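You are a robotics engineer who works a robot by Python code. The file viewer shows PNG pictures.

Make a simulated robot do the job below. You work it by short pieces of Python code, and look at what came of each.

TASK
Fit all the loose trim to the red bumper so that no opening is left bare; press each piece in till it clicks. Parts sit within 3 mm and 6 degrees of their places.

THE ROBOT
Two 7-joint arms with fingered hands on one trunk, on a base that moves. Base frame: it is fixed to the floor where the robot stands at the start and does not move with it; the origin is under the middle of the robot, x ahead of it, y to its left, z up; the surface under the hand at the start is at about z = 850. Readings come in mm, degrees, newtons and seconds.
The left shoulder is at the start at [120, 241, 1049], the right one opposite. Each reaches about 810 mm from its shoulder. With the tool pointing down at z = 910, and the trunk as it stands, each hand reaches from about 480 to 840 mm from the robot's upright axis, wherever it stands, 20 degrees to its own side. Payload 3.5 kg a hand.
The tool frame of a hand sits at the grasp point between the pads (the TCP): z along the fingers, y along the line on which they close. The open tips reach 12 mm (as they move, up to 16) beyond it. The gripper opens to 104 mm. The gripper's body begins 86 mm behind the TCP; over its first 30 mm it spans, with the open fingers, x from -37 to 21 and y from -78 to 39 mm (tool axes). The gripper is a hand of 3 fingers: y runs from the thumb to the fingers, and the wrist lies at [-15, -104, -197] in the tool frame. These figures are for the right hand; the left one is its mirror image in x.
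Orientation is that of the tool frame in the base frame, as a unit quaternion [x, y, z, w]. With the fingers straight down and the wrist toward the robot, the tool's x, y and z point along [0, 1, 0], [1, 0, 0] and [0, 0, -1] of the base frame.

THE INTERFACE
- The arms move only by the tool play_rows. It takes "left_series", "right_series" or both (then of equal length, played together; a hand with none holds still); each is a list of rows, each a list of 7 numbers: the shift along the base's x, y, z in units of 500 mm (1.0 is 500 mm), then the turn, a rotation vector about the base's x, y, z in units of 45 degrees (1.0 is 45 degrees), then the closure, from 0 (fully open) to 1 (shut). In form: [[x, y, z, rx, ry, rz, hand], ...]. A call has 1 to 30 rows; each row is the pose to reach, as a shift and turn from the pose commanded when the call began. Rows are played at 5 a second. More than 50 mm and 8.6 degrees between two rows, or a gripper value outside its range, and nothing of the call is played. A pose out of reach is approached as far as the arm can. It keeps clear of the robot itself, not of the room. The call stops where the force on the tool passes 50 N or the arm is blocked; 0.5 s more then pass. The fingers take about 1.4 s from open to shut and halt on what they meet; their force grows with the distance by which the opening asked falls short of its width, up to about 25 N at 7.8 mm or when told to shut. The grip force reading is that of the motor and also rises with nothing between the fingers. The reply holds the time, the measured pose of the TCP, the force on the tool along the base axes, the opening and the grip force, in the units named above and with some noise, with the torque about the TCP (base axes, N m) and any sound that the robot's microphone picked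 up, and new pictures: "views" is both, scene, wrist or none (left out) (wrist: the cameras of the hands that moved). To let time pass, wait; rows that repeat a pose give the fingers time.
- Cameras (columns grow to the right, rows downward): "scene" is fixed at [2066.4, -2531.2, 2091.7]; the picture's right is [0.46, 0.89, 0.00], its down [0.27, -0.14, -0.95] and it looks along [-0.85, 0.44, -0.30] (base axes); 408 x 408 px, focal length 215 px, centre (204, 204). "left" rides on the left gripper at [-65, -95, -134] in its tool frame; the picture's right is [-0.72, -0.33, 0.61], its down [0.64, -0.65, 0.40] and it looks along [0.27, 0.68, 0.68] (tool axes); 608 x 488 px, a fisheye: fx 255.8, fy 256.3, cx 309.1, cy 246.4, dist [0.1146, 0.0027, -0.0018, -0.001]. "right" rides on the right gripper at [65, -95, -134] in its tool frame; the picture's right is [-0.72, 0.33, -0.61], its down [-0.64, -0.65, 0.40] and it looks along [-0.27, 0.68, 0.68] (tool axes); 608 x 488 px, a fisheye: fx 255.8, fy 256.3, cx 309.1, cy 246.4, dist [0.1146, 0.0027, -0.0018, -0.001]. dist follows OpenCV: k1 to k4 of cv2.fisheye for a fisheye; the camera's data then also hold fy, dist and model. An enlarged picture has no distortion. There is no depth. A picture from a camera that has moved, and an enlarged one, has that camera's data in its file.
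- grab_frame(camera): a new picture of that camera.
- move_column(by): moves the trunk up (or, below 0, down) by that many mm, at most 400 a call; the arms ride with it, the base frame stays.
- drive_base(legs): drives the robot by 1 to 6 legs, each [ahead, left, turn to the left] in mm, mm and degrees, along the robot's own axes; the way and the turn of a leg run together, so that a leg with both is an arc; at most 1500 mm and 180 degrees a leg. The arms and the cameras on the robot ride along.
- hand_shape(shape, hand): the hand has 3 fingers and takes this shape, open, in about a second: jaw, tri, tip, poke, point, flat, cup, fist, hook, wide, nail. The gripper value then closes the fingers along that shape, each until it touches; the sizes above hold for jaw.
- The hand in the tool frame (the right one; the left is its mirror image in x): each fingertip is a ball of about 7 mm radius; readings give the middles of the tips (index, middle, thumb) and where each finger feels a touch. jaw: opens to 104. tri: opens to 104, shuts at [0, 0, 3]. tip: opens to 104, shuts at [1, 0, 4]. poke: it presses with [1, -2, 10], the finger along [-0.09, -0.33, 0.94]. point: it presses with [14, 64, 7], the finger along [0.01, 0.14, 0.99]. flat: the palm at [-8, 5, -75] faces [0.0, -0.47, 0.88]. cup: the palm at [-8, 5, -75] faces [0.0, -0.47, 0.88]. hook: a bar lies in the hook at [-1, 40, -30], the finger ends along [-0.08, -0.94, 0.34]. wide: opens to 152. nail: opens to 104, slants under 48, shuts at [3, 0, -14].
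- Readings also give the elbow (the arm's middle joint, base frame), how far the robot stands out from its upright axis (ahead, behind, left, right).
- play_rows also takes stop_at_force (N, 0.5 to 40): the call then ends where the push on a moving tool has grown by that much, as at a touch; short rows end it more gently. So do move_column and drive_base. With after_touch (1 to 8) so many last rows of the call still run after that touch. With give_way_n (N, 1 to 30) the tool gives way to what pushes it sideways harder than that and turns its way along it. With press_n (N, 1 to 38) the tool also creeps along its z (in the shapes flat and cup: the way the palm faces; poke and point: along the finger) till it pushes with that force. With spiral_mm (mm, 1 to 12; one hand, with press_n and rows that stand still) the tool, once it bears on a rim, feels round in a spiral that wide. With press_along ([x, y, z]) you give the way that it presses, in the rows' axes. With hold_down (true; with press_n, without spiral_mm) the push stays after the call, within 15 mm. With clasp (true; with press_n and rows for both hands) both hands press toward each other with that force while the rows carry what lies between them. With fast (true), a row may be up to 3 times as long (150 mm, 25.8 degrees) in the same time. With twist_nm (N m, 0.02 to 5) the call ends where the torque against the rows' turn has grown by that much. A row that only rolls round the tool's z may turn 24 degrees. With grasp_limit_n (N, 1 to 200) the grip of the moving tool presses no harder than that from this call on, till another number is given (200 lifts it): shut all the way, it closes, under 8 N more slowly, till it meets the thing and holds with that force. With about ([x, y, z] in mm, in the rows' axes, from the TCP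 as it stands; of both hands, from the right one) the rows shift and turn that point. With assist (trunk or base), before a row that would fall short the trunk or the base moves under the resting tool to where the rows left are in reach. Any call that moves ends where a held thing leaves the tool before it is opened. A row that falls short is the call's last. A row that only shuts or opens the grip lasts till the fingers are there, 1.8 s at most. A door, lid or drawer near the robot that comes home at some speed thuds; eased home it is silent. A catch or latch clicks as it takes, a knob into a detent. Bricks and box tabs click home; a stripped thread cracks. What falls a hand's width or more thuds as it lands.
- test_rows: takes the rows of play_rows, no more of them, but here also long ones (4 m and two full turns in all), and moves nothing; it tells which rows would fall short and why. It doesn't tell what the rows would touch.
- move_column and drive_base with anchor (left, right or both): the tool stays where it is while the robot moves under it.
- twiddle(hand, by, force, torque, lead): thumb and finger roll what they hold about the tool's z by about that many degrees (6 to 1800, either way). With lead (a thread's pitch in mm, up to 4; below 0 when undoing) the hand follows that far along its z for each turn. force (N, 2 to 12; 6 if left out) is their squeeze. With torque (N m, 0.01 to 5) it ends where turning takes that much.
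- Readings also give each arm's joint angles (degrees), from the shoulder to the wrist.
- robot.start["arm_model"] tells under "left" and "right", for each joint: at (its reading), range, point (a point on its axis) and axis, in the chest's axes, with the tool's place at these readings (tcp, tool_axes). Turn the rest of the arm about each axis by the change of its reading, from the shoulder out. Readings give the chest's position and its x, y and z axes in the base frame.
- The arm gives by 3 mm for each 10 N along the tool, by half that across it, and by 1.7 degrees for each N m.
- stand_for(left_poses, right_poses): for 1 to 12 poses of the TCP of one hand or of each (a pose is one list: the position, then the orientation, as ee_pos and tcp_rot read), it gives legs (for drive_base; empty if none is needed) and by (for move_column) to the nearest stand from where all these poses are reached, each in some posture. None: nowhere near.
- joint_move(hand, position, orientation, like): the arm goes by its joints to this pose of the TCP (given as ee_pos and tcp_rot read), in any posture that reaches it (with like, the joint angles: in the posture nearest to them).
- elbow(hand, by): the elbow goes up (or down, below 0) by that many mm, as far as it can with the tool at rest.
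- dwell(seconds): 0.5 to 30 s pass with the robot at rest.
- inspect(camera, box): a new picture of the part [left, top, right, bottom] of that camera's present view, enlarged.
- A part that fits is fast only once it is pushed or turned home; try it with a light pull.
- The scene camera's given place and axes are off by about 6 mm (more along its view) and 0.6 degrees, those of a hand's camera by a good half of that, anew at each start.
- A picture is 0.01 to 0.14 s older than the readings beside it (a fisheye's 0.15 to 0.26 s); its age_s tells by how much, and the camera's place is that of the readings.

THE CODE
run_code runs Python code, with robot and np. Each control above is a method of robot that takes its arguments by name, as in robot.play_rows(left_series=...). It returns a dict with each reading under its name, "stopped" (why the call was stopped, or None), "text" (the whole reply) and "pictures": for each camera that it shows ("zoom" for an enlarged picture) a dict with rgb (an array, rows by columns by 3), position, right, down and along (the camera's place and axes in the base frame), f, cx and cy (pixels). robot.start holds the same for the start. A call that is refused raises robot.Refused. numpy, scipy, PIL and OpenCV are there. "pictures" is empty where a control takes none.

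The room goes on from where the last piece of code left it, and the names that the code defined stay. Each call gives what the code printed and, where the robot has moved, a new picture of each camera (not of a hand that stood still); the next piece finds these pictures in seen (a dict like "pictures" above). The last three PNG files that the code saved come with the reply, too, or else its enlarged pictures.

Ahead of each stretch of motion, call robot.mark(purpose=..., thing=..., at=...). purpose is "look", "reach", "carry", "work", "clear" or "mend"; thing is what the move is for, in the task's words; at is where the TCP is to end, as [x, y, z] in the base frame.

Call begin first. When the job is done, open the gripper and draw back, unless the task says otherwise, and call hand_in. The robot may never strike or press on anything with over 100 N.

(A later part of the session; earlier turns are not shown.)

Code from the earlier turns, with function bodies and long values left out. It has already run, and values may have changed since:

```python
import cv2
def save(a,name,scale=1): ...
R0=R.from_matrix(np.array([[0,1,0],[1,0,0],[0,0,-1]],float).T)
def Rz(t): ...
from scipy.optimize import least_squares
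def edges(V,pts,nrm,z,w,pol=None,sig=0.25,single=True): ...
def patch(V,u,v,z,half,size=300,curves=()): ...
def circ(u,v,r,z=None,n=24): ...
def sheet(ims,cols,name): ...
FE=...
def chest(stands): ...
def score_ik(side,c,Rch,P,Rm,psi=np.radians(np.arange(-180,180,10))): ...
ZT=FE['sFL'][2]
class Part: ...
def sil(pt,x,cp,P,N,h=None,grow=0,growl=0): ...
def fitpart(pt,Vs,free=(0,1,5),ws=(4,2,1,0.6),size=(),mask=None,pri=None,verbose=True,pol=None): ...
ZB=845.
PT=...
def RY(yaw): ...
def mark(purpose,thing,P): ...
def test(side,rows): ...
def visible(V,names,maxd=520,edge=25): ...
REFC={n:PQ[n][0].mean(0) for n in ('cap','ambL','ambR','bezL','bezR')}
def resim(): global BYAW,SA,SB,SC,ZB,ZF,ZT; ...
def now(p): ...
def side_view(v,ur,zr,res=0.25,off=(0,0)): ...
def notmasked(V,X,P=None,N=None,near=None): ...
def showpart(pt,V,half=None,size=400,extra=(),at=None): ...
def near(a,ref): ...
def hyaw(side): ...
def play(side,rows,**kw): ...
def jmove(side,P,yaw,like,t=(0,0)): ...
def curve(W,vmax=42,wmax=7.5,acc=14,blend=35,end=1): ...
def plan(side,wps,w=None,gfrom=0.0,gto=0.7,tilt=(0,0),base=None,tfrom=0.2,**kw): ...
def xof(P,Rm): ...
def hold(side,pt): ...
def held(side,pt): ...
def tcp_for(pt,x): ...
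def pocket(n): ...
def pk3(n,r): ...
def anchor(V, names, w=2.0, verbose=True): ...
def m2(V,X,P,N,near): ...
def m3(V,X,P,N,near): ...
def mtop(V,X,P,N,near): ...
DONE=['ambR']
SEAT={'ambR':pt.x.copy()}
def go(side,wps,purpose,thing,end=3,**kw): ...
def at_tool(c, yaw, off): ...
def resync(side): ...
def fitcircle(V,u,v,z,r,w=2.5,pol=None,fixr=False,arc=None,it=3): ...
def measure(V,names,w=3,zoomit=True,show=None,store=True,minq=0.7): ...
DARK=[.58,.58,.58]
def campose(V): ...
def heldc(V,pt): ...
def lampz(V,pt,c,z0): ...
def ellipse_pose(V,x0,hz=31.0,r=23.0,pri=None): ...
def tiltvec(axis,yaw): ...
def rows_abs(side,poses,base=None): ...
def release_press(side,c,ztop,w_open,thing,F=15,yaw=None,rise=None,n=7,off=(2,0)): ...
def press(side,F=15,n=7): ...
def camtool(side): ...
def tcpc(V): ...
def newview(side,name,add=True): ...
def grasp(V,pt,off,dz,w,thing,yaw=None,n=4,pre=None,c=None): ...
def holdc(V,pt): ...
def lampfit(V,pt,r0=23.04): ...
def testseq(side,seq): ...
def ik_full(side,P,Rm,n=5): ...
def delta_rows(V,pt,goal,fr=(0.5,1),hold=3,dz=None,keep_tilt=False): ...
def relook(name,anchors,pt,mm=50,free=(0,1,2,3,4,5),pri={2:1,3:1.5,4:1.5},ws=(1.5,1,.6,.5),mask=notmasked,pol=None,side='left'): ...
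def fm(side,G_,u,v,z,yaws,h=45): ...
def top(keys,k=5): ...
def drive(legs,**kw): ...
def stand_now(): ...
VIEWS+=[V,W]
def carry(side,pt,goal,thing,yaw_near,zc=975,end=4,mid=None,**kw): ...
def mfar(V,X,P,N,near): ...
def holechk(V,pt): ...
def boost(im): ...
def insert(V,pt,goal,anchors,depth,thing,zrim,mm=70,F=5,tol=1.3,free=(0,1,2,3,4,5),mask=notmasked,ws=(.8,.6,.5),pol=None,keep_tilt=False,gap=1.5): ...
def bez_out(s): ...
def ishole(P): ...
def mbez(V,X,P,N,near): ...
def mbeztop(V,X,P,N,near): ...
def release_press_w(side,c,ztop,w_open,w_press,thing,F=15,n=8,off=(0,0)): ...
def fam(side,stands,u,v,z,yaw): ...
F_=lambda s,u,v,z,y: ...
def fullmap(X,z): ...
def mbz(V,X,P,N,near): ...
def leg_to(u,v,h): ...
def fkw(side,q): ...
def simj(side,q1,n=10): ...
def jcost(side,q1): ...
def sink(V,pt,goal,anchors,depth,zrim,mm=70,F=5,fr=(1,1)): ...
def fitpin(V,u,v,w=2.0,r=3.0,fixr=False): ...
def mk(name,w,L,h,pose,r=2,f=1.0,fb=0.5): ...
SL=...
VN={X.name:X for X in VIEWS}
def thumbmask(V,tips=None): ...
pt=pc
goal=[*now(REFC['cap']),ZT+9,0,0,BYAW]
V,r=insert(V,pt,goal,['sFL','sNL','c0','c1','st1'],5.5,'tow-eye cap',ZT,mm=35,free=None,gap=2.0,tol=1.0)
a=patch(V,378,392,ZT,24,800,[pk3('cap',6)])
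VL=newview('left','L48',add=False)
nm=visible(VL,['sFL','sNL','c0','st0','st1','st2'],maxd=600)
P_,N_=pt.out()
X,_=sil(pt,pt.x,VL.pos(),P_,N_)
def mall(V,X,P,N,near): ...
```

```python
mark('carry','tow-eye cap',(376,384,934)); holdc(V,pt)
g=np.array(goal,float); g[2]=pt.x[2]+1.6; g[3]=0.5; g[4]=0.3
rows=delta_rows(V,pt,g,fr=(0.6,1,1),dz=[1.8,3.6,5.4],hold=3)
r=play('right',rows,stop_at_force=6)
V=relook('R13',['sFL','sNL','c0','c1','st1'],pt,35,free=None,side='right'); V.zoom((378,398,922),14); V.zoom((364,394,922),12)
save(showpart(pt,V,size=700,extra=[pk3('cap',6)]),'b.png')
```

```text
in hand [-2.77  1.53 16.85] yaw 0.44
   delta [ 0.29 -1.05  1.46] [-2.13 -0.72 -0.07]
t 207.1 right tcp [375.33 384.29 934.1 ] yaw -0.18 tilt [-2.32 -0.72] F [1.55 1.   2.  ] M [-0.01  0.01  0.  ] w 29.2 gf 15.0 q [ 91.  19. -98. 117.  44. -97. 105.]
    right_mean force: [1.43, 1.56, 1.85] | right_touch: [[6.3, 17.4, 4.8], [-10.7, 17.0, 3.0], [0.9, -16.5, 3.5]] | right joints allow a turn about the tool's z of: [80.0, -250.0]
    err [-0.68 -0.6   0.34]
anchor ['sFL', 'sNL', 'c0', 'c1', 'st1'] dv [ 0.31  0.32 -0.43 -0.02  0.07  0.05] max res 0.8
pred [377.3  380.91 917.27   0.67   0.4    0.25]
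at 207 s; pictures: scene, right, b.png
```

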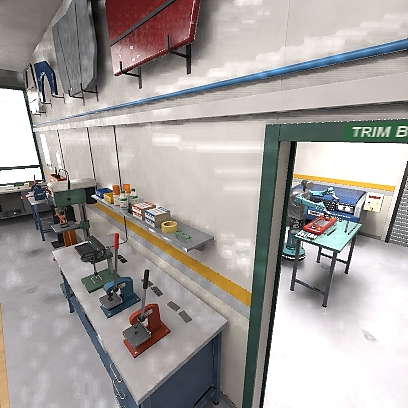

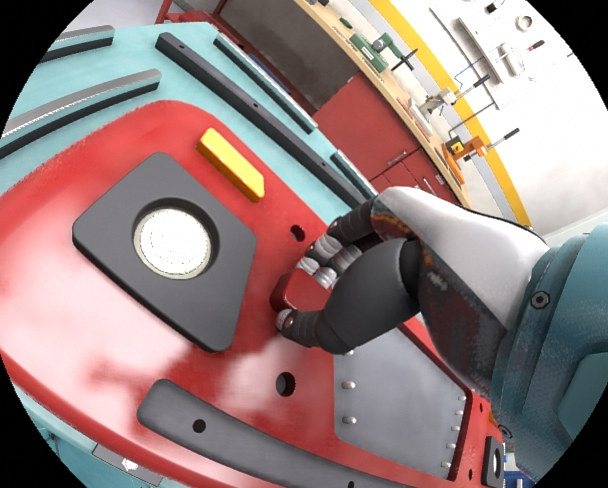

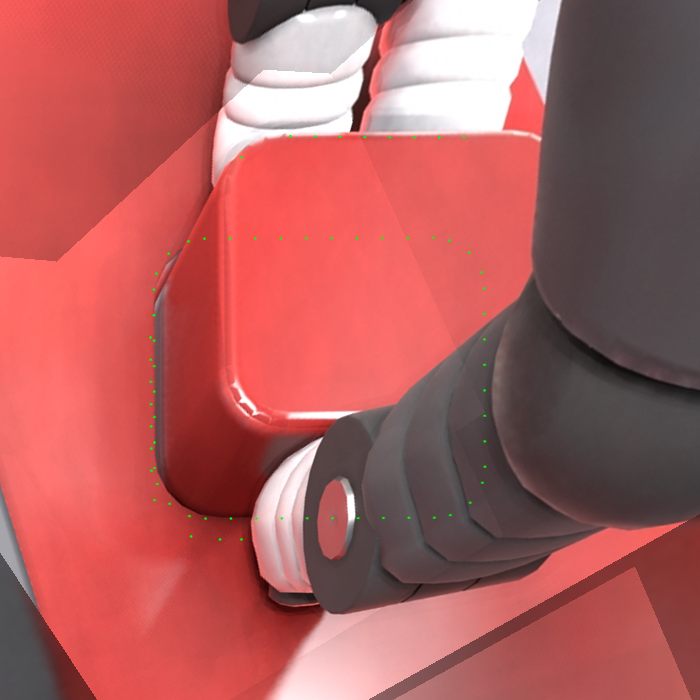

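```python
VL=newview('left','L49',add=False); VL.own=False; anchor(VL,['sFL','st0','st1','st2']); VL.zoom((378,385,928),25)
def malltop(V,X,P,N,near): return mall(V,X,P,N,near)&~near&(X[:,2]>ZT+5)
fitpart(pt,[V,VL],free=(0,1,2,3,4),ws=(1.5,.8,.5),mask=malltop,pri={2:1,3:3,4:3})
sheet([showpart(pt,V,size=600),showpart(pt,VL,size=600,extra=[pk3('cap',6)])],2,'a.png')
```

```text
anchor ['sFL', 'st0', 'st1', 'st2'] dv [-0.15  0.44 -1.62 -0.01 -0.   -0.01] max res 0.7
cap [377.58 380.91 917.28  -0.24   0.13   0.25] h 20.78 grow 0.00 0.00 inl 48/156 med 0.05
at 207 s; pictures: a.png
```

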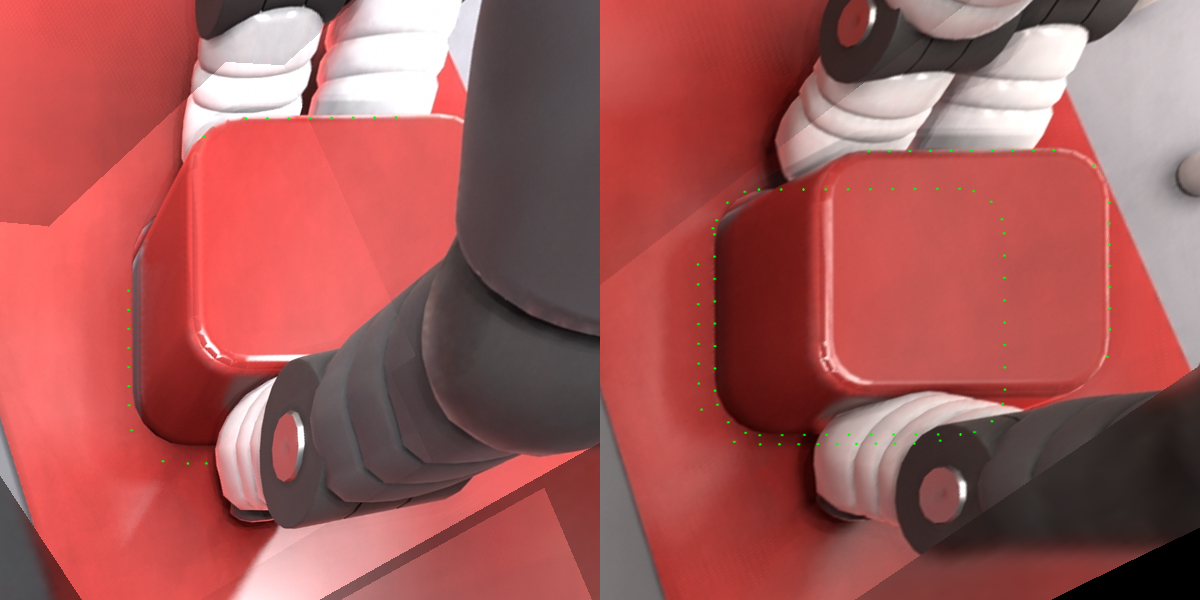

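```python
r=release_press('right',goal[:2],938,39,'tow-eye cap',F=15,n=8)
V=newview('right','R14'); anchor(V,['sFL','sNL','c0','c1','st1']); V.zoom((378,381,928),30)
VL=newview('left','L50',add=False); VL.own=False; anchor(VL,['sFL','st0','st1','st2']); VL.zoom((378,385,928),25)
pt.x=np.array([*goal[:2],ZF,0,0,BYAW])
sheet([showpart(pt,V,size=600),showpart(pt,VL,size=600,extra=[pk3('cap',6)])],2,'a.png')
```

```text
t 211.2 right tcp [378.49 384.39 952.  ] yaw -0.18 tilt [-0.05 -0.32] F [ 1.06 -0.63  0.7 ] M [-0.02  0.02  0.01] w 0.2 gf 13.8 q [ 92.  21. -95. 118.  46. -96. 104.]
    right joints allow a turn about the tool's z of: [80.0, -250.0]
    err [ 0.27  1.03 -0.5 ]
t 212.9 right tcp [380.93 384.18 942.  ] yaw -0.34 tilt [ 0.2  -0.85] F [ 0.12 -2.75 14.6 ] M [ 0.03 -0.04  0.01] w 0.2 gf 25.2 q [ 91.  21. -96. 118.  44. -95. 105.]
    right_mean force: [1.03, -1.89, 10.62] | right joints allow a turn about the tool's z of: [80.0, -250.0] | heard: snap
    err [  2.71   0.82 -10.5 ]
anchor ['sFL', 'sNL', 'c0', 'st1'] dv [-0.99 -1.25 -0.98  0.05  0.01  0.06] max res 0.6
anchor ['sFL', 'st0', 'st1', 'st2'] dv [-0.12  0.27 -0.89  0.02 -0.    0.03] max res 0.5
at 213 s; pictures: scene, right, a.png
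```

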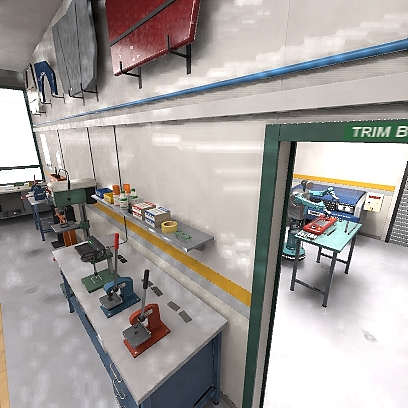

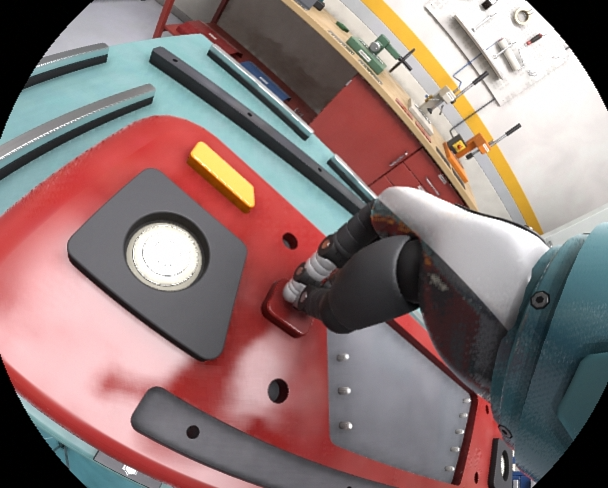

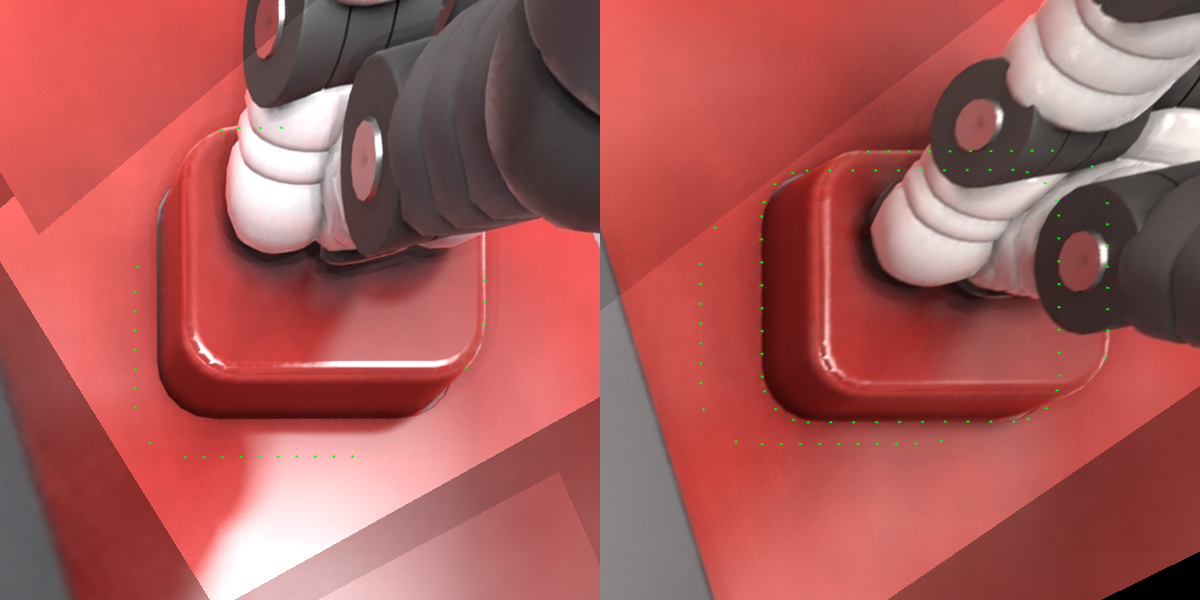

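```python
SEAT['cap']=pt.x.copy(); DONE.append('cap'); VN.update({X.name:X for X in VIEWS})
ims=[]
for i in range(5):
    u,v=326.7+25*i+0.7,197.2-(93.9+11.1*i)
    V.zoom((u,v,ZF+4),14); ims.append(patch(V,u,v-6,ZF,16,240,[circ(u,v,3.1)]))
sheet(ims,5,'a.png')
ims=[]
for k in ['L7','L13','L15','L26','L40','R0','R2','R7']:
    X=VN[k]; im=patch(X,302,-283,872,55,400); cv2.putText(im,k+str(X.pos().round()),(2,12),0,0.45,(0,0,255),1); ims.append(im)
sheet(ims,4,'b.png')
save(side_view(-306,(230,480),(840,920),res=0.25,off=(-14,-15)),'c.png')
```

```text
at 213 s; pictures: a.png, b.png, c.png
```

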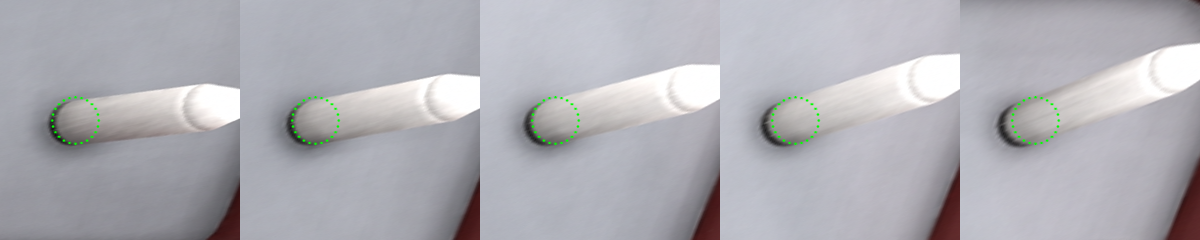

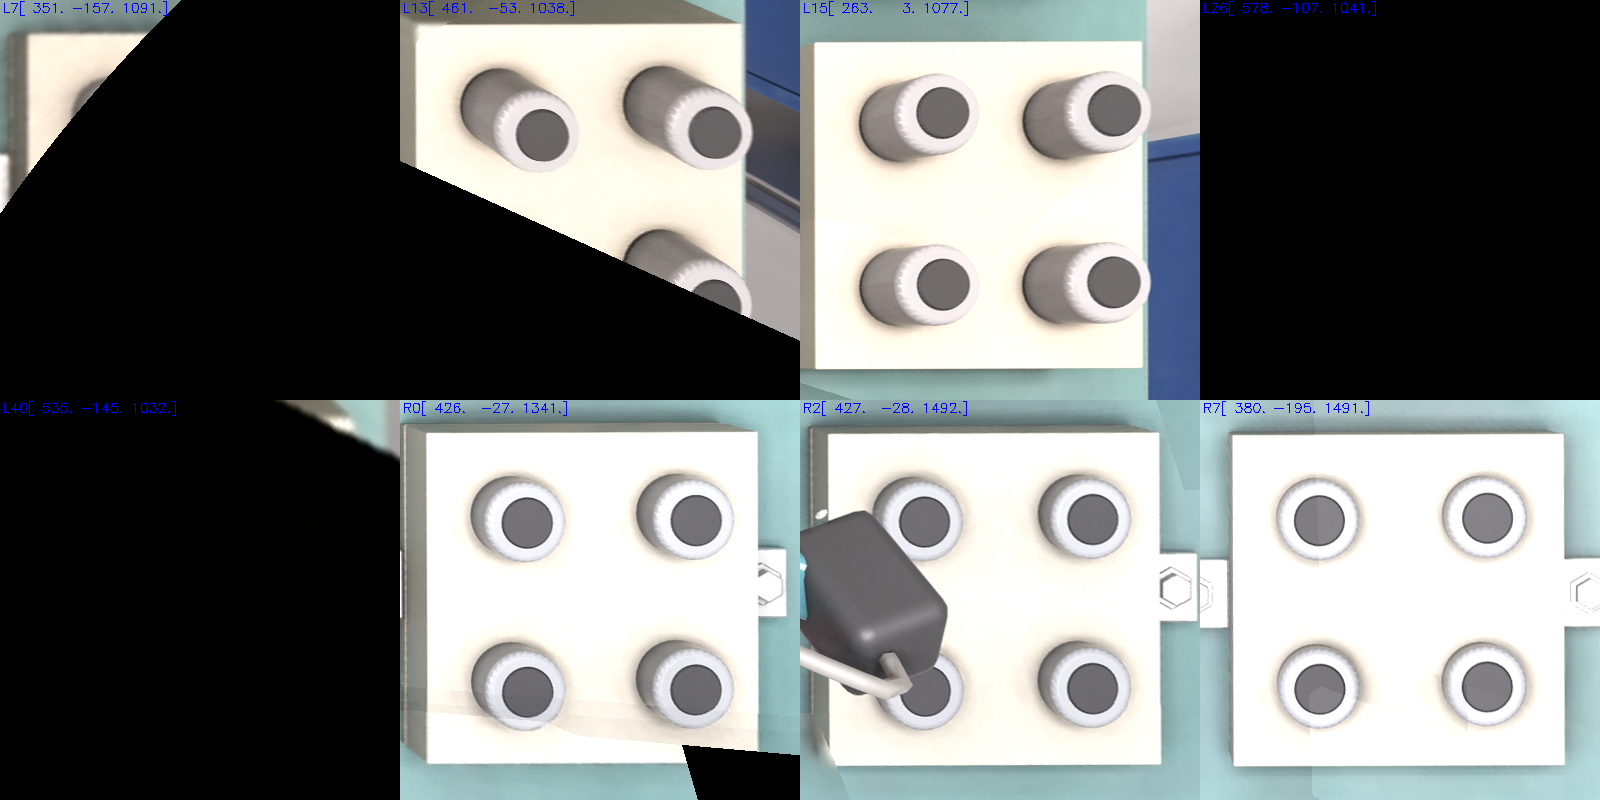

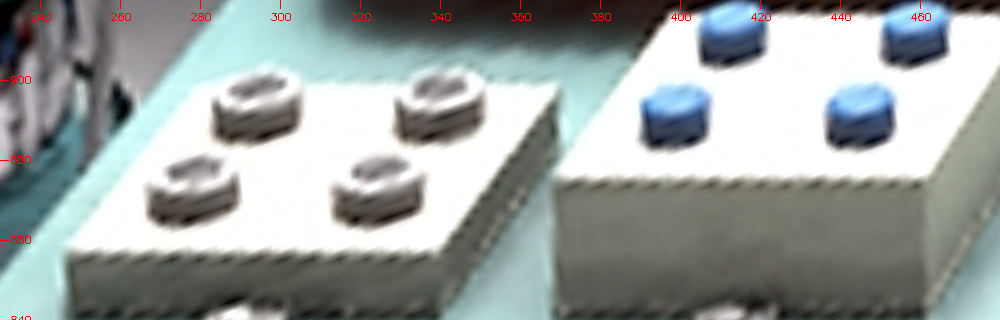

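```python
SE={}
ims=[]
for i in range(4):
    u,v,z,_=FE['se%d'%i]; p=Part('se%d'%i,None,0,8.5,[u,v,z-8.5,0,0,0],f=1.5,fb=0.3,dia=22); SE[i]=p
    Vs=[VN[k] for k in (['L13'] if i<2 else [])+['L15','R0','R7']]
    fitpart(p,Vs,free=(0,1,2),ws=(1.5,1,.6),size=('h','grow'),mask=notmasked); print('  dia',p.dia,'top',p.x[2]+p.h,FE['se%d'%i])
for k in ['L13','L15','R0','R7']: ims.append(showpart(SE[0],VN[k],half=20,size=400))
for k in ['L7','L13','L26','L40','L15','R0','R2','R7']:
    X=VN[k]; im=patch(X,421,-283,891,55,400); cv2.putText(im,k+str(X.pos().round()),(2,12),0,0.45,(0,0,255),1); ims.append(im)
sheet(ims,4,'b.png')
```

```text
se0 [ 324.44 -260.09  867.75    0.      0.      0.  ] h 9.46 grow 0.03 0.00 inl 225/288 med 0.05
  dia 22.06201725496739 top 877.2104454447955 [324.46186483136125, -260.13138178213234, 877.3300508578726, 7.0]
se1 [ 325.12 -306.04  867.72    0.      0.      0.  ] h 9.57 grow 0.02 0.00 inl 229/288 med 0.07
  dia 22.04251228028573 top 877.2842867829526 [325.1177159469971, -306.06840931550636, 877.3309357412585, 7.0]
se2 [ 278.54 -259.93  867.67    0.      0.      0.  ] h 9.94 grow -0.25 0.00 inl 147/216 med 0.11
  dia 21.49509210909874 top 877.6053200766535 [278.4716910258745, -260.2249047842665, 877.324633576664, 7.0]
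se3 [ 279.09 -305.63  867.71    0.      0.      0.  ] h 9.94 grow -0.19 0.00 inl 148/216 med 0.14
  dia 21.62189095027082 top 877.6521264138107 [279.0917090558022, -305.9140073417654, 877.3258568515051, 7.0]
at 213 s; pictures: b.png
```

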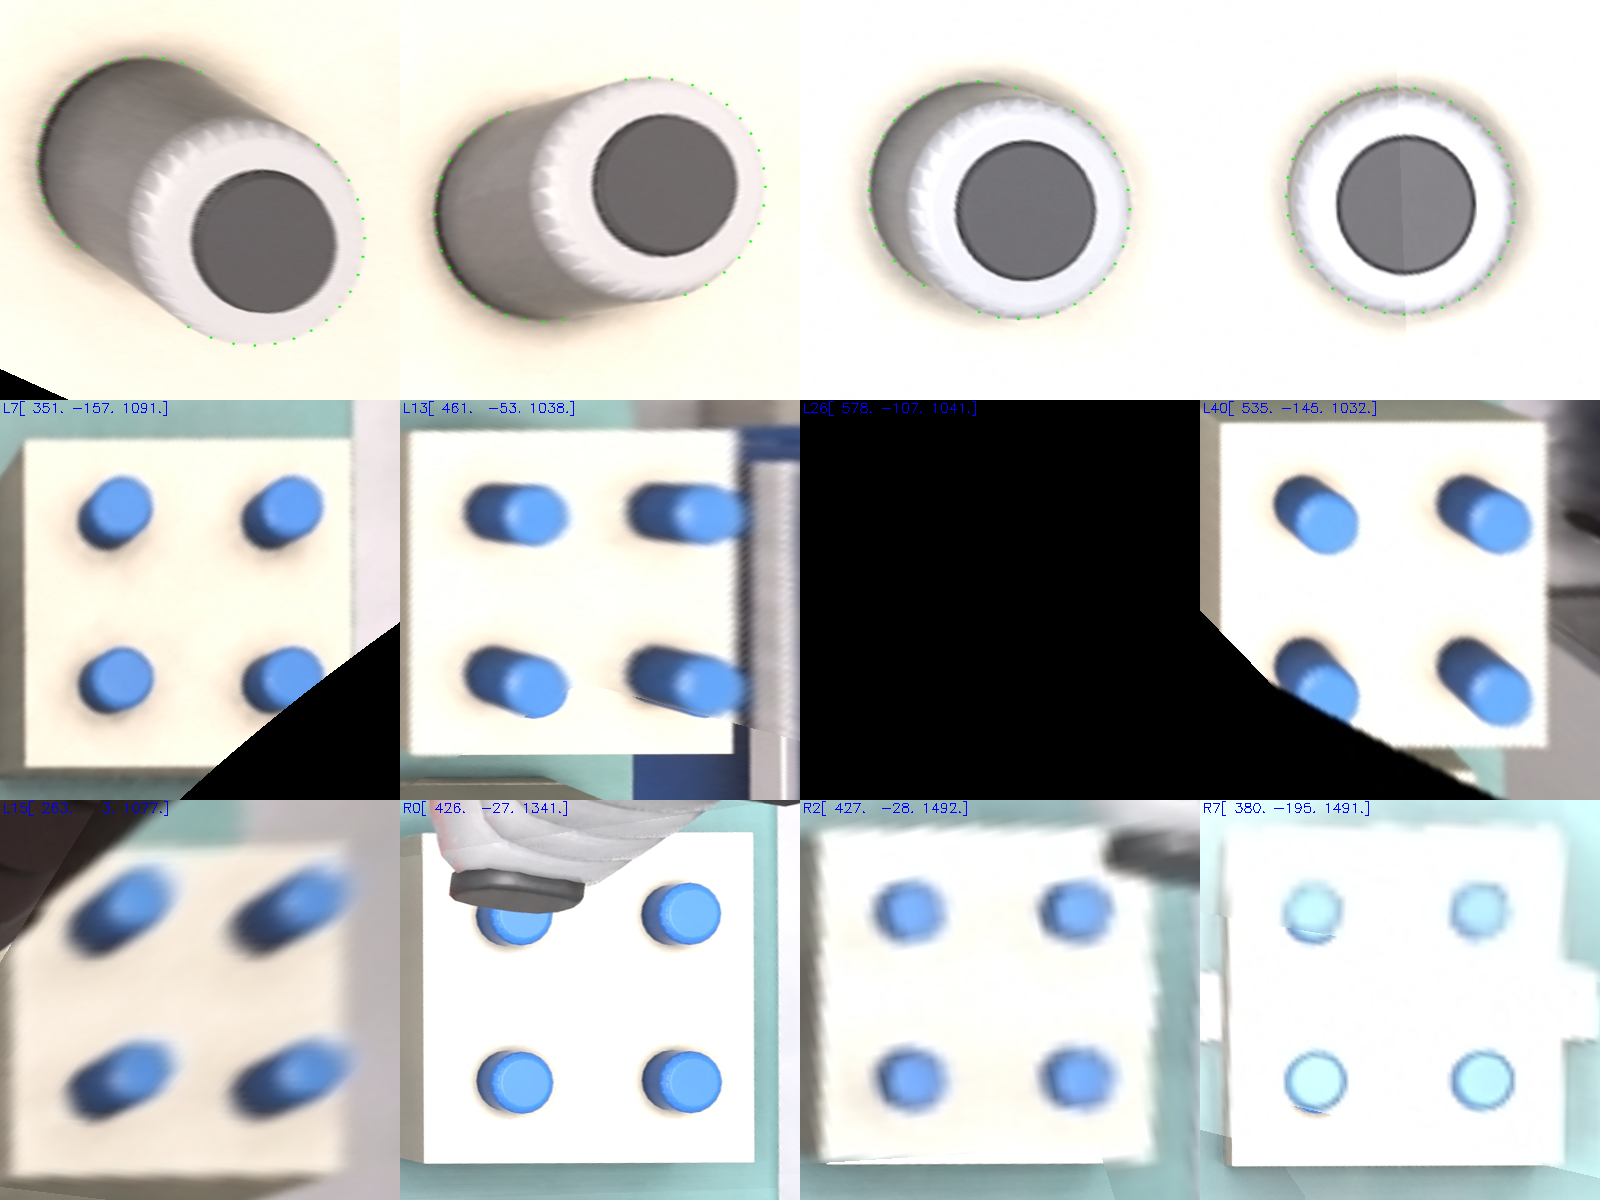

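```python
for nm,(u,v) in {'se2':(278.5,-260),'se1':(325,-306)}.items():
  for y in (-45,-20,0):
    m,q,E=ik_full('right',[u,v,880],RY(y),n=15); print(nm,y)
    for i in np.where(m[:24]>12)[0]: print('   ',round(m[i]),q[i].round(),E[i].round())
rows=plan('right',[(381,384,985,0),(290,-200,985,-20),(278.5,-260,905,-22)],w=34,end=4); print(len(rows),test('right',rows[:30]))
```

```text
se2 -45
    22 [ 131.   39.  125.  105.  -47.  -38. -127.] [ 235.  -44. 1308.]
    24 [ 119.   33.  123.  105.  -48.  -47. -114.] [ 269.  -15. 1276.]
    28 [ 108.   27.  119.  105.  -46.  -56. -104.] [ 292.   13. 1234.]
    33 [ 96.  22. 114. 105. -42. -64. -93.] [ 303.   37. 1186.]
    39 [ 85.  18. 108. 105. -37. -72. -83.] [ 301.   55. 1133.]
    36 [ 73.  15. 101. 105. -31. -79. -73.] [ 287.   67. 1081.]
    30 [ 62.  13.  95. 105. -24. -85. -62.] [ 261.   71. 1033.]
    26 [ 50.  13.  88. 105. -16. -89. -50.] [224.  68. 991.]
    23 [ 38.  14.  81. 105.  -8. -92. -38.] [180.  57. 959.]
    22 [ 27.  17.  74. 105.   1. -93. -26.] [132.  39. 939.]
    24 [ 15.  21.  68. 105.  10. -91. -14.] [ 82.  15. 933.]
    27 [  4.  25.  63. 105.  19. -88.  -2.] [ 35. -12. 940.]
    32 [ -7.  31.  58. 105.  27. -83.  10.] [ -7. -42. 960.]
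    38 [-19.  37.  55. 105.  34. -77.  20.] [-41. -72. 992.]
    35 [-31.  44.  54. 105.  39. -70.  31.] [ -65.  -99. 1034.]
    21 [-45.  51.  54. 105.  44. -62.  41.] [ -76. -123. 1083.]
    21 [ 143.   46.  126.  105.  -42.  -29. -143.] [ 193.  -74. 1329.]
se2 -20
    25 [ 132.   46.  122.   97.  -69.  -49. -132.] [ 212.  -72. 1299.]
    27 [ 120.   40.  120.   97.  -63.  -60. -126.] [ 247.  -48. 1269.]
    30 [ 108.   35.  117.   97.  -56.  -70. -120.] [ 271.  -25. 1230.]
    34 [  96.   31.  113.   97.  -49.  -79. -112.] [ 285.   -5. 1185.]
    28 [  85.   27.  108.   97.  -40.  -87. -104.] [ 285.   12. 1136.]
    21 [ 73.  24. 103.  97. -31. -94. -95.] [ 274.   23. 1087.]
    16 [ 62.  22.  97.  97. -20. -99. -84.] [ 250.   29. 1041.]
    13 [  50.   21.   91.   97.   -9. -102.  -73.] [ 217.   28. 1002.]
    13 [  38.   22.   85.   97.    3. -102.  -61.] [176.  21. 972.]
    15 [  27.   23.   79.   97.   15. -100.  -49.] [130.   8. 952.]
    19 [ 15.  26.  73.  97.  26. -96. -38.] [ 82. -10. 946.]
    25 [  4.  29.  68.  97.  36. -90. -28.] [ 35. -31. 952.]
    32 [ -8.  34.  64.  97.  45. -83. -19.] [ -7. -55. 970.]
    41 [-20.  39.  60.  97.  53. -74. -12.] [ -42.  -79. 1000.]
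    34 [-32.  45.  58.  97.  60. -64.  -5.] [ -66. -102. 1039.]
    20 [-46.  50.  58.  97.  67. -54.   1.] [ -79. -123. 1085.]
    24 [ 146.   52.  122.   97.  -75.  -38. -137.] [ 170.  -96. 1318.]
se2 0
    25 [ 132.   51.  122.   87.  -86.  -57. -135.] [ 198.  -90. 1286.]
    27 [ 119.   46.  120.   87.  -76.  -68. -133.] [ 230.  -70. 1259.]
    30 [ 107.   41.  117.   87.  -67.  -78. -130.] [ 254.  -50. 1224.]
    28 [  95.   37.  113.   87.  -57.  -87. -125.] [ 267.  -33. 1182.]
    19 [  84.   33.  109.   87.  -46.  -96. -118.] [ 269.  -19. 1138.]
    12 [  73.   31.  103.   87.  -34. -103. -110.] [ 259.   -9. 1093.]
    12 [  16.   32.   74.   87.   35. -103.  -57.] [ 86. -35. 963.]
    19 [  5.  35.  69.  87.  46. -96. -48.] [ 44. -53. 969.]
    28 [ -6.  38.  65.  87.  57. -87. -42.] [  5. -72. 985.]
    37 [-18.  43.  61.  87.  67. -78. -37.] [ -28.  -93. 1012.]
    36 [-30.  48.  59.  87.  76. -68. -33.] [ -51. -112. 1047.]
    22 [-44.  53.  58.  87.  86. -57. -31.] [ -65. -129. 1089.]
    24 [ 146.   56.  121.   87.  -97.  -47. -135.] [ 159. -110. 1302.]
se1 -45
    18 [ 126.   43.  129.   87.  -61.  -30. -108.] [ 235.  -56. 1285.]
    23 [116.  37. 124.  87. -59. -39. -99.] [ 263.  -30. 1258.]
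    28 [105.  31. 119.  87. -54. -48. -90.] [ 283.   -7. 1222.]
    34 [ 95.  27. 113.  87. -49. -57. -82.] [ 293.   12. 1181.]
    41 [ 85.  24. 106.  87. -43. -64. -73.] [ 292.   26. 1136.]
    44 [ 74.  22.  99.  87. -36. -71. -64.] [ 280.   34. 1091.]
    38 [ 64.  21.  91.  87. -28. -77. -55.] [ 259.   35. 1050.]
    34 [ 53.  21.  84.  87. -19. -81. -45.] [ 229.   29. 1014.]
    31 [ 42.  23.  77.  87. -10. -84. -34.] [193.  18. 986.]
    30 [ 32.  26.  70.  87.  -1. -85. -24.] [153.   0. 969.]
    31 [ 21.  30.  63.  87.   9. -84. -13.] [113. -22. 963.]
    33 [ 11.  35.  58.  87.  18. -82.  -2.] [ 73. -47. 969.]
    38 [  1.  40.  53.  87.  27. -77.   8.] [ 38. -72. 986.]
    43 [-10.  47.  49.  87.  35. -72.  17.] [  10.  -98. 1013.]
    45 [-21.  53.  46.  87.  42. -65.  26.] [ -10. -121. 1049.]
    32 [-34.  60.  46.  87.  48. -58.  35.] [ -19. -140. 1090.]
    15 [-51.  67.  50.  87.  54. -49.  43.] [ -19. -154. 1135.]
    13 [ 149.   56.  134.   87.  -50.  -12. -143.] [ 161. -106. 1308.]
    15 [ 137.   49.  132.   87.  -61.  -20. -121.] [ 200.  -82. 1302.]
se1 -20
    19 [ 126.   50.  128.   78.  -80.  -45. -115.] [ 213.  -83. 1271.]
    23 [ 115.   44.  124.   78.  -70.  -54. -111.] [ 240.  -63. 1247.]
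    28 [ 104.   40.  119.   78.  -61.  -63. -107.] [ 260.  -44. 1215.]
    34 [  94.   36.  113.   78.  -52.  -71. -101.] [ 270.  -28. 1177.]
    36 [ 84.  32. 107.  78. -43. -79. -94.] [ 271.  -16. 1137.]
    30 [ 73.  30. 100.  78. -33. -85. -86.] [ 262.   -8. 1097.]
    26 [ 63.  29.  94.  78. -22. -89. -77.] [ 243.   -6. 1060.]
    23 [ 53.  29.  87.  78. -10. -92. -68.] [ 217.   -9. 1027.]
    22 [ 42.  30.  80.  78.   1. -93. -58.] [ 184.  -18. 1002.]
    24 [ 32.  32.  74.  78.  13. -91. -49.] [147. -30. 986.]
    27 [ 21.  35.  67.  78.  24. -88. -39.] [109. -47. 981.]
    32 [ 11.  39.  62.  78.  35. -83. -31.] [ 72. -66. 986.]
    38 [  1.  44.  57.  78.  45. -77. -23.] [  39.  -87. 1001.]
    46 [-10.  49.  53.  78.  55. -69. -17.] [  12. -107. 1025.]
    44 [-22.  55.  50.  78.  64. -61. -11.] [  -8. -126. 1057.]
    31 [-35.  61.  49.  78.  73. -52.  -7.] [ -18. -142. 1094.]
    15 [-51.  67.  51.  78.  82. -42.  -4.] [ -19. -154. 1134.]
    16 [ 151.   61.  131.   78. -103.  -25. -114.] [ 142. -122. 1291.]
    17 [ 137.   55.  130.   78.  -90.  -35. -116.] [ 179. -103. 1286.]
se1 0
    17 [ 123.   56.  130.   66.  -94.  -56. -118.] [ 195. -102. 1250.]
    22 [ 112.   51.  125.   66.  -82.  -65. -117.] [ 219.  -86. 1229.]
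    27 [ 102.   47.  120.   66.  -70.  -73. -115.] [ 236.  -72. 1203.]
    33 [  92.   43.  114.   66.  -58.  -81. -111.] [ 246.  -59. 1172.]
    28 [  82.   40.  108.   66.  -47.  -87. -106.] [ 247.  -49. 1138.]
    22 [  73.   38.  101.   66.  -34.  -93. -100.] [ 240.  -43. 1105.]
    18 [ 63.  37.  95.  66. -21. -97. -92.] [ 225.  -41. 1073.]
    16 [ 53.  37.  88.  66.  -8. -99. -84.] [ 203.  -44. 1046.]
    16 [ 43.  38.  81.  66.   6. -99. -76.] [ 176.  -50. 1025.]
    18 [ 33.  40.  74.  66.  20. -97. -67.] [ 146.  -60. 1012.]
    22 [ 24.  42.  68.  66.  33. -93. -60.] [ 113.  -72. 1007.]
    27 [ 14.  45.  62.  66.  45. -88. -53.] [  82.  -87. 1011.]
    34 [  4.  49.  56.  66.  57. -81. -48.] [  54. -103. 1023.]
    41 [ -6.  54.  52.  66.  69. -74. -44.] [  30. -119. 1043.]
    49 [-17.  59.  48.  66.  80. -66. -41.] [  13. -134. 1070.]
    36 [-30.  65.  46.  66.  92. -57. -41.] [   3. -146. 1101.]
    22 [-44.  70.  47.  66. 106. -49. -42.] [   2. -156. 1134.]
    13 [ 146.   66.  134.   66. -123.  -40. -111.] [ 136. -133. 1266.]
    14 [ 134.   61.  133.   66. -107.  -48. -116.] [ 167. -118. 1262.]
24 right hand would fall short: row 7, 8, 9, 10, 11, 12, 13, 14, 15, 16, 17 (row 7: joint 4 at its end (1 is at the shoulder); short by 18.0 mm and 1.0 degrees; another posture of the arm reaches the last pose; with assist the robot looks for a place from which the rows are in reach)
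at 213 s; pictures: scene
```

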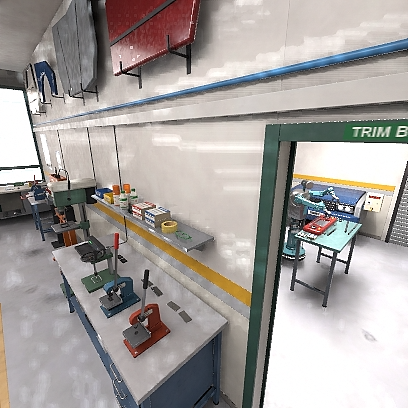

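```python
rows=plan('right',[(381,384,985,0),(470,130,985,-5),(380,-150,985,-15),(278.5,-260,960,-22),(278.5,-260,905,-22)],w=34,end=4); print(len(rows),test('right',rows[:30]))
def fam2(side,stands,u,v,z,yaw,q2max=78):
    c,Rch=chest(stands); m,q=score_ik(side,c,Rch,np.array([u,v,z],float),Rz(np.radians(yaw))@R0.as_matrix(),np.radians(np.arange(-180,180,15)))
    good=(q[...,1]<q2max)&(q[...,2]<70)&(q[...,0]<125)&(q[...,5]<-20)
    m=np.where(good,m,-99); return m.max(1)
def fm2(side,G_,u,v,z,yaws,h=45): return np.max([np.minimum(fam2(side,G_,u,v,z,y),fam2(side,G_,u,v,z+h,y)) for y in yaws],0)
import itertools,time
G4=np.array(list(itertools.product(np.arange(-200,-20,30),np.arange(160,420,40),np.arange(-35,16,10),[30,90,150])),float); print(len(G4)); t0=time.time()
A4={}
def ev4(keys):
    for k in keys:
        if k not in A4: A4[k]=fm2(T4[k][0],G4,*T4[k][1:])
T4={'seH':('right',325,-306,880,[-30,0]),'sFL':('right',432,405,935,[0,30,60]),'sNL':('right',324,363,935,[0,30,60]),'sFR':('right',434,-11,935,[-20,10]),'sNR':('right',326,31,935,[-20,10,40]),'A':('right',542,103,872,[-2]),'AP':('right',427,197,940,[0])}
ev4(T4); print(time.time()-t0)
s=np.min([A4[k] for k in T4],0)
for i in np.argsort(-s)[:8]: print(G4[i],' '.join('%s:%d'%(n,A4[n][i]) for n in T4))
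```

```text
26 every row is in reach
756
1.1324915885925293
[-110.  400.   -5.  150.] seH:29 sFL:36 sNL:30 sFR:45 sNR:33 A:31 AP:36
[-110.  360.   -5.  150.] seH:34 sFL:30 sNL:34 sFR:47 sNR:28 A:33 AP:37
[-200.  320.   15.  150.] seH:28 sFL:45 sNL:37 sFR:41 sNR:29 A:28 AP:40
[-140.  360.    5.  150.] seH:34 sFL:43 sNL:30 sFR:44 sNR:27 A:40 AP:34
[-200.  360.   15.  150.] seH:30 sFL:47 sNL:33 sFR:36 sNR:30 A:27 AP:38
[-50. 400. -15. 150.] seH:36 sFL:28 sNL:27 sFR:47 sNR:29 A:40 AP:32
[-140.  400.    5.  150.] seH:27 sFL:45 sNL:27 sFR:45 sNR:29 A:37 AP:33
[-80. 400. -15.  90.] seH:32 sFL:26 sNL:29 sFR:42 sNR:30 A:40 AP:34
at 213 s; pictures: scene
```

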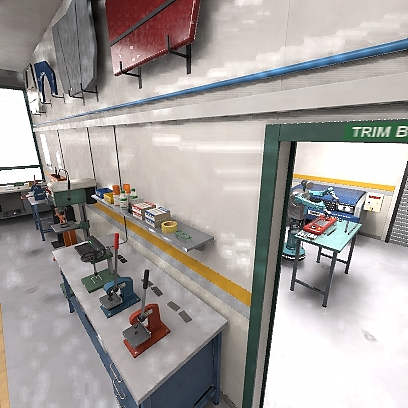

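```python
G4=np.array(list(itertools.product(np.arange(-120,-10,15),np.arange(300,480,20),np.arange(-34,-5,4),[0,30,60,90,120,150])),float); print(len(G4)); t0=time.time(); A4={}
T4.update({'clH':('right',443,-306,900,[-30,0]),'c0':('right',280,397,942,[0,30,60,90]),'c1':('right',281,264,942,[0,30,60]),'c2':('right',281,130,942,[0,30,60]),'c3':('right',282,-3,942,[-20,10,40]),
 'Bl':('left',715,294,872,[0]),'Br':('right',715,294,872,[0]),'Cl':('left',714,575,872,[1.5]),'Dl':('left',392,635,872,[-90]),'El':('left',383,727,872,[-90]),'Sl':('left',630,474,870,[9.6]),'Sr':('right',630,474,870,[9.6]),
 'PEl':('left',402,197,940,[0]),'PCl':('left',352,197,940,[0]),'PBl':('left',327,197,940,[0]),'PBr':('right',327,197,940,[0]),'PSl':('left',281,197,932,[0]),'PSr':('right',281,197,932,[0])})
ks=list(T4); ev4(ks[:8]); print(time.time()-t0)
```

```text
3456
4.858052968978882
at 213 s; pictures: none, as the robot has not moved
```

```python
ev4(ks)
B4=dict(A4); B4['B']=np.maximum(np.minimum(A4['Bl'],A4['PBl']),np.minimum(A4['Br'],A4['PBr'])); B4['S']=np.maximum(np.minimum(A4['Sl'],A4['PSl']),np.minimum(A4['Sr'],A4['PSr']))
need=['seH','sFL','sNL','sFR','sNR','A','AP','clH','c0','c1','c2','c3','Cl','Dl','El','PEl','PCl','B','S']
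s=np.min([B4[k] for k in need],0)
for i in np.argsort(-s)[:10]: print(G4[i],' '.join('%s:%d'%(n,A4[n][i]) for n in T4))
```

```text
[-45. 340. -22. 120.] seH:41 sFL:9 sNL:24 sFR:44 sNR:25 A:33 AP:36 clH:17 c0:19 c1:18 c2:17 c3:20 Bl:14 Br:-79 Cl:41 Dl:18 El:17 Sl:41 Sr:-73 PEl:27 PCl:19 PBl:16 PBr:14 PSl:9 PSr:5
[-45. 360. -22. 120.] seH:40 sFL:12 sNL:28 sFR:46 sNR:27 A:35 AP:37 clH:9 c0:23 c1:17 c2:18 c3:22 Bl:9 Br:-76 Cl:42 Dl:18 El:18 Sl:40 Sr:-67 PEl:27 PCl:19 PBl:15 PBr:13 PSl:9 PSr:3
[-30. 340. -22. 150.] seH:43 sFL:10 sNL:25 sFR:43 sNR:25 A:33 AP:37 clH:15 c0:20 c1:16 c2:16 c3:19 Bl:12 Br:-78 Cl:41 Dl:22 El:20 Sl:44 Sr:-72 PEl:29 PCl:21 PBl:18 PBr:13 PSl:9 PSr:3
[-30. 380. -22. 120.] seH:41 sFL:17 sNL:29 sFR:44 sNR:26 A:40 AP:32 clH:8 c0:27 c1:12 c2:15 c3:22 Bl:11 Br:-64 Cl:42 Dl:17 El:16 Sl:38 Sr:-53 PEl:24 PCl:17 PBl:13 PBr:9 PSl:9 PSr:0
[-30. 360. -22. 120.] seH:41 sFL:14 sNL:29 sFR:42 sNR:24 A:38 AP:33 clH:16 c0:23 c1:13 c2:14 c3:19 Bl:16 Br:-67 Cl:41 Dl:18 El:16 Sl:40 Sr:-59 PEl:24 PCl:17 PBl:13 PBr:10 PSl:7 PSr:0
[-30. 360. -26. 120.] seH:40 sFL:8 sNL:24 sFR:44 sNR:28 A:31 AP:36 clH:7 c0:19 c1:17 c2:18 c3:23 Bl:27 Br:-77 Cl:39 Dl:15 El:9 Sl:36 Sr:-68 PEl:25 PCl:17 PBl:13 PBr:13 PSl:7 PSr:4
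[-15. 360. -22. 150.] seH:44 sFL:15 sNL:29 sFR:41 sNR:23 A:38 AP:32 clH:13 c0:24 c1:12 c2:13 c3:19 Bl:14 Br:-67 Cl:47 Dl:22 El:18 Sl:41 Sr:-59 PEl:26 PCl:19 PBl:17 PBr:8 PSl:7 PSr:0
[-30. 360. -22. 150.] seH:44 sFL:13 sNL:29 sFR:45 sNR:27 A:35 AP:36 clH:7 c0:23 c1:15 c2:17 c3:22 Bl:6 Br:-75 Cl:42 Dl:22 El:20 Sl:43 Sr:-66 PEl:27 PCl:21 PBl:18 PBr:12 PSl:11 PSr:2
[-45. 320. -18. 120.] seH:42 sFL:11 sNL:25 sFR:38 sNR:19 A:38 AP:35 clH:33 c0:20 c1:15 c2:12 c3:14 Bl:8 Br:-72 Cl:33 Dl:19 El:21 Sl:40 Sr:-71 PEl:28 PCl:20 PBl:16 PBr:12 PSl:6 PSr:3
[-60. 320. -18.  90.] seH:31 sFL:10 sNL:24 sFR:39 sNR:20 A:35 AP:37 clH:34 c0:19 c1:16 c2:13 c3:14 Bl:9 Br:-73 Cl:33 Dl:15 El:18 Sl:36 Sr:-72 PEl:14 PCl:18 PBl:13 PBr:14 PSl:6 PSr:4
at 213 s; pictures: none, as the robot has not moved
```

```python
Gs=np.array([[-35,355,-21,150],[-35,355,-21,120],[-35,355,-21,90]],float)
print({k:fm2(T4[k][0],Gs,*T4[k][1:]).round().tolist() for k in T4})
go('right',[(385,380,1000,0)],'clear','tow-eye cap',end=0,w=20,gfrom=0.3,gto=1.0)
mark('reach','parking sensor',(385,150,1000)); leg=leg_to(-35,355,-21); print(leg); drive([leg]); print(stand_now())
```

```text
{'seH': [44.0, 41.0, 34.0], 'sFL': [14.0, 14.0, 15.0], 'sNL': [30.0, 29.0, 29.0], 'sFR': [45.0, 42.0, 39.0], 'sNR': [27.0, 24.0, 21.0], 'A': [36.0, 39.0, 36.0], 'AP': [36.0, 34.0, 32.0], 'clH': [10.0, 18.0, 26.0], 'c0': [24.0, 24.0, 23.0], 'c1': [16.0, 14.0, 12.0], 'c2': [17.0, 15.0, 12.0], 'c3': [22.0, 19.0, 17.0], 'Bl': [3.0, 13.0, 22.0], 'Br': [-77.0, -69.0, -61.0], 'Cl': [37.0, 43.0, 36.0], 'Dl': [22.0, 18.0, 15.0], 'El': [23.0, 18.0, 7.0], 'Sl': [43.0, 40.0, 37.0], 'Sr': [-69.0, -62.0, -55.0], 'PEl': [27.0, 26.0, 21.0], 'PCl': [23.0, 18.0, 13.0], 'PBl': [19.0, 14.0, 9.0], 'PBr': [13.0, 11.0, 9.0], 'PSl': [12.0, 8.0, 3.0], 'PSr': [3.0, 1.0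, -1.0]}
t 214.6 right tcp [382.82 381.43 996.8 ] yaw 0.23 tilt [0.09 0.64] F [-0.33  0.31  0.  ] M [-0.02 -0.02  0.02] w 17.6 gf 0.2 q [ 96.  22. -90. 119.  54. -98. 101.]
    right joints allow a turn about the tool's z of: [90.0, -240.0]
    err [-2.18  1.43 -3.2 ]
[44.64504505497214, -7.665864953047472, -28.299999999999997]
[-135.0, 331.4, -4.0] None
t 216.4 left tcp [ 511.56  433.83 1098.4 ] yaw -32.29 tilt [ 0.15 -0.07] F [-0.73  1.05 -0.3 ] M [-0.03 -0.   -0.04] w 40.7 gf 0.2 q [ 78.  60. -47. 121.  70. -91.  40.]
t 216.4 right tcp [378.11 153.16 995.9 ] yaw -27.47 tilt [0.35 0.65] F [-0.27  0.5  -0.5 ] M [-0.02 -0.01 -0.01] w 17.6 gf 0.1 q [ 97.  23. -90. 119.  54. -98. 101.]
[-34.7  356.16 -20.6  150.  ]
at 216 s; pictures: scene, right, left
```

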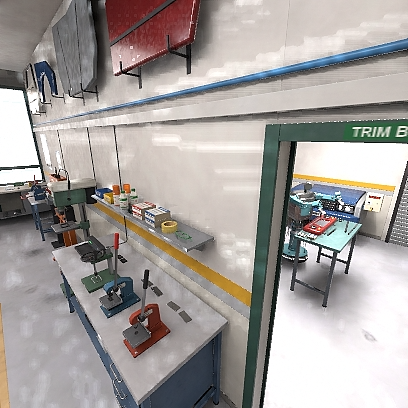

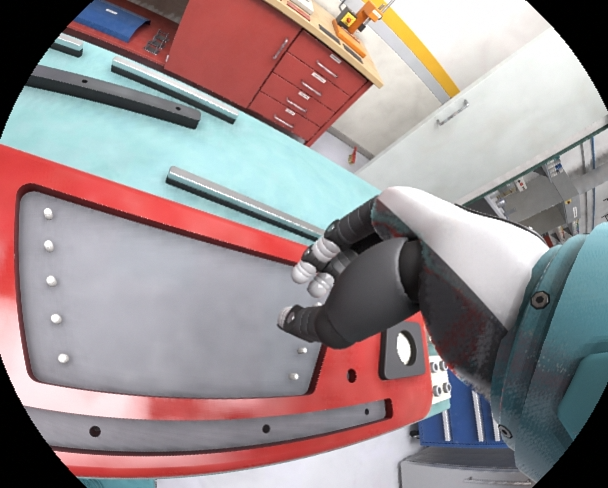

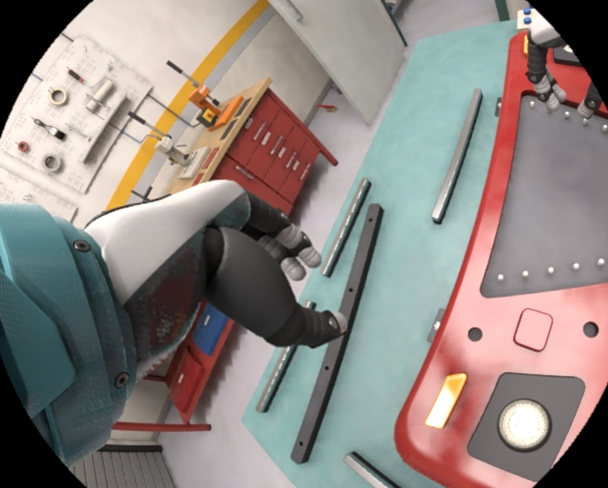

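```python
ALLF=['sFL','sNL','sFR','sNR','c0','c1','c2','c3','st0','st1','st2','st3']
VR=newview('right','R15'); anchor(VR,visible(VR,ALLF,maxd=480)); VL=newview('left','L51'); anchor(VL,visible(VL,ALLF,maxd=480)); VN.update({X.name:X for X in VIEWS})
PIN={}
for i in range(5):
    PIN['L%d'%i]=np.array([326.7+25*i,291.05+11.1*i]); PIN['R%d'%i]=np.array([327.4+25*i,103.5-11.1*i])
def pinedges(V,c,w=1.0,zoomit=True):
    if zoomit and V.zoom((*c,ZF+4),12) is None: return None
    cp=V.pos(); a=np.degrees(np.arctan2(cp[1]-c[1],cp[0]-c[0])); an=np.radians(np.arange(a-65,a+66,5)); n=np.c_[np.cos(an),np.sin(an)]
    if notmasked(V,np.c_[c+3.2*n,np.full(len(n),ZF)]).mean()<.9: return None
    E,m=edges(V,c+3.2*n,n,ZF,w,pol=DARK,sig=.15); return E[m>8] if (m>8).sum()>10 else None
OB={}
for k,c in PIN.items():
    o=[]
    for nm,z in (('L47',False),('R15',True),('L51',True),('R14',False)):
        X=VN[nm]
        if (nm=='L47' and k[0]=='R') or (nm=='R14' and k[0]=='L'): continue
        E=pinedges(X,c,1.2,z)
        if E is not None: o.append((nm,E))
    OB[k]=o; s=least_squares(lambda x:np.concatenate([np.linalg.norm(E-x[:2],axis=1)-x[2] for _,E in o]),[*c,3.2],loss='cauchy',f_scale=.15)
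    print(k,s.x,[(nm,np.round(least_squares(lambda x:np.linalg.norm(E-x,axis=1)-3.15,c,loss='cauchy',f_scale=.15).x,2).tolist()) for nm,E in o])
ims=[patch(X,*PIN[k],ZF,12,300,[circ(*PIN[k],3.15)]) for X in (VR,VL) for k in ('L0','L4','R0','R1')]
VL.zoom((354,469,920),25); ims+=[patch(X,354,469.3,920,24,300) for X in (VL,VN['R12'],VN['L47'],VN['L48'] if 'L48' in VN else VN['R14'])]
sheet(ims,4,'a.png'); print(FE['lens1'],FE['lens2'],vars(PT['lampL']) if 'lampL' in PT else PT.keys())
```

```text
anchor ['sNR', 'c1', 'c2', 'c3', 'st2', 'st3'] dv [ 0.89  0.36  1.47 -0.12  0.18  0.12] max res 0.5
anchor ['sFL', 'st0', 'st1', 'st2', 'st3'] dv [ 0.28 -3.02  1.34  0.06  0.04  0.18] max res 1.1
L0 [326.56 290.92   3.21] [('L47', [326.66, 291.05]), ('R15', [326.55, 290.74]), ('L51', [326.5, 291.0])]
R0 [326.98 102.33   3.68] [('R15', [327.16, 102.93]), ('L51', [327.1, 102.6]), ('R14', [327.0, 103.57])]
L1 [351.56 302.1    3.17] [('L47', [351.62, 302.17]), ('R15', [351.57, 302.04]), ('L51', [351.46, 302.14])]
R1 [352.26  91.97   3.15] [('R15', [352.29, 92.0]), ('L51', [352.16, 91.63]), ('R14', [351.97, 92.83])]
L2 [376.6  313.21   3.18] [('L47', [376.65, 313.27]), ('R15', [376.58, 313.15]), ('L51', [376.46, 313.28])]
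R2 [376.92  82.44   2.89] [('L51', [377.34, 80.64]), ('R14', [377.02, 82.16])]
L3 [401.61 324.37   3.17] [('L47', [401.62, 324.38]), ('R15', [401.58, 324.37]), ('L51', [401.48, 324.41])]
R3 [402.43  69.7    3.1 ] [('L51', [402.45, 69.62]), ('R14', [401.95, 71.37])]
L4 [426.6  335.55   3.17] [('L47', [426.61, 335.49]), ('R15', [426.56, 335.58]), ('L51', [426.4, 335.63])]
R4 [427.56  58.8    3.04] [('L51', [427.58, 58.66]), ('R14', [426.94, 60.4])]
[695.1902034908761, -101.38383327837252, 880.7747447472061, 23] [563.5022453236522, -105.93517337095943, 880.7692372963588, 23] dict_keys(['cap', 'ambL', 'ambR', 'bezL', 'bezR', 'lamp1', 'lamp2'])
at 216 s; pictures: a.png
```

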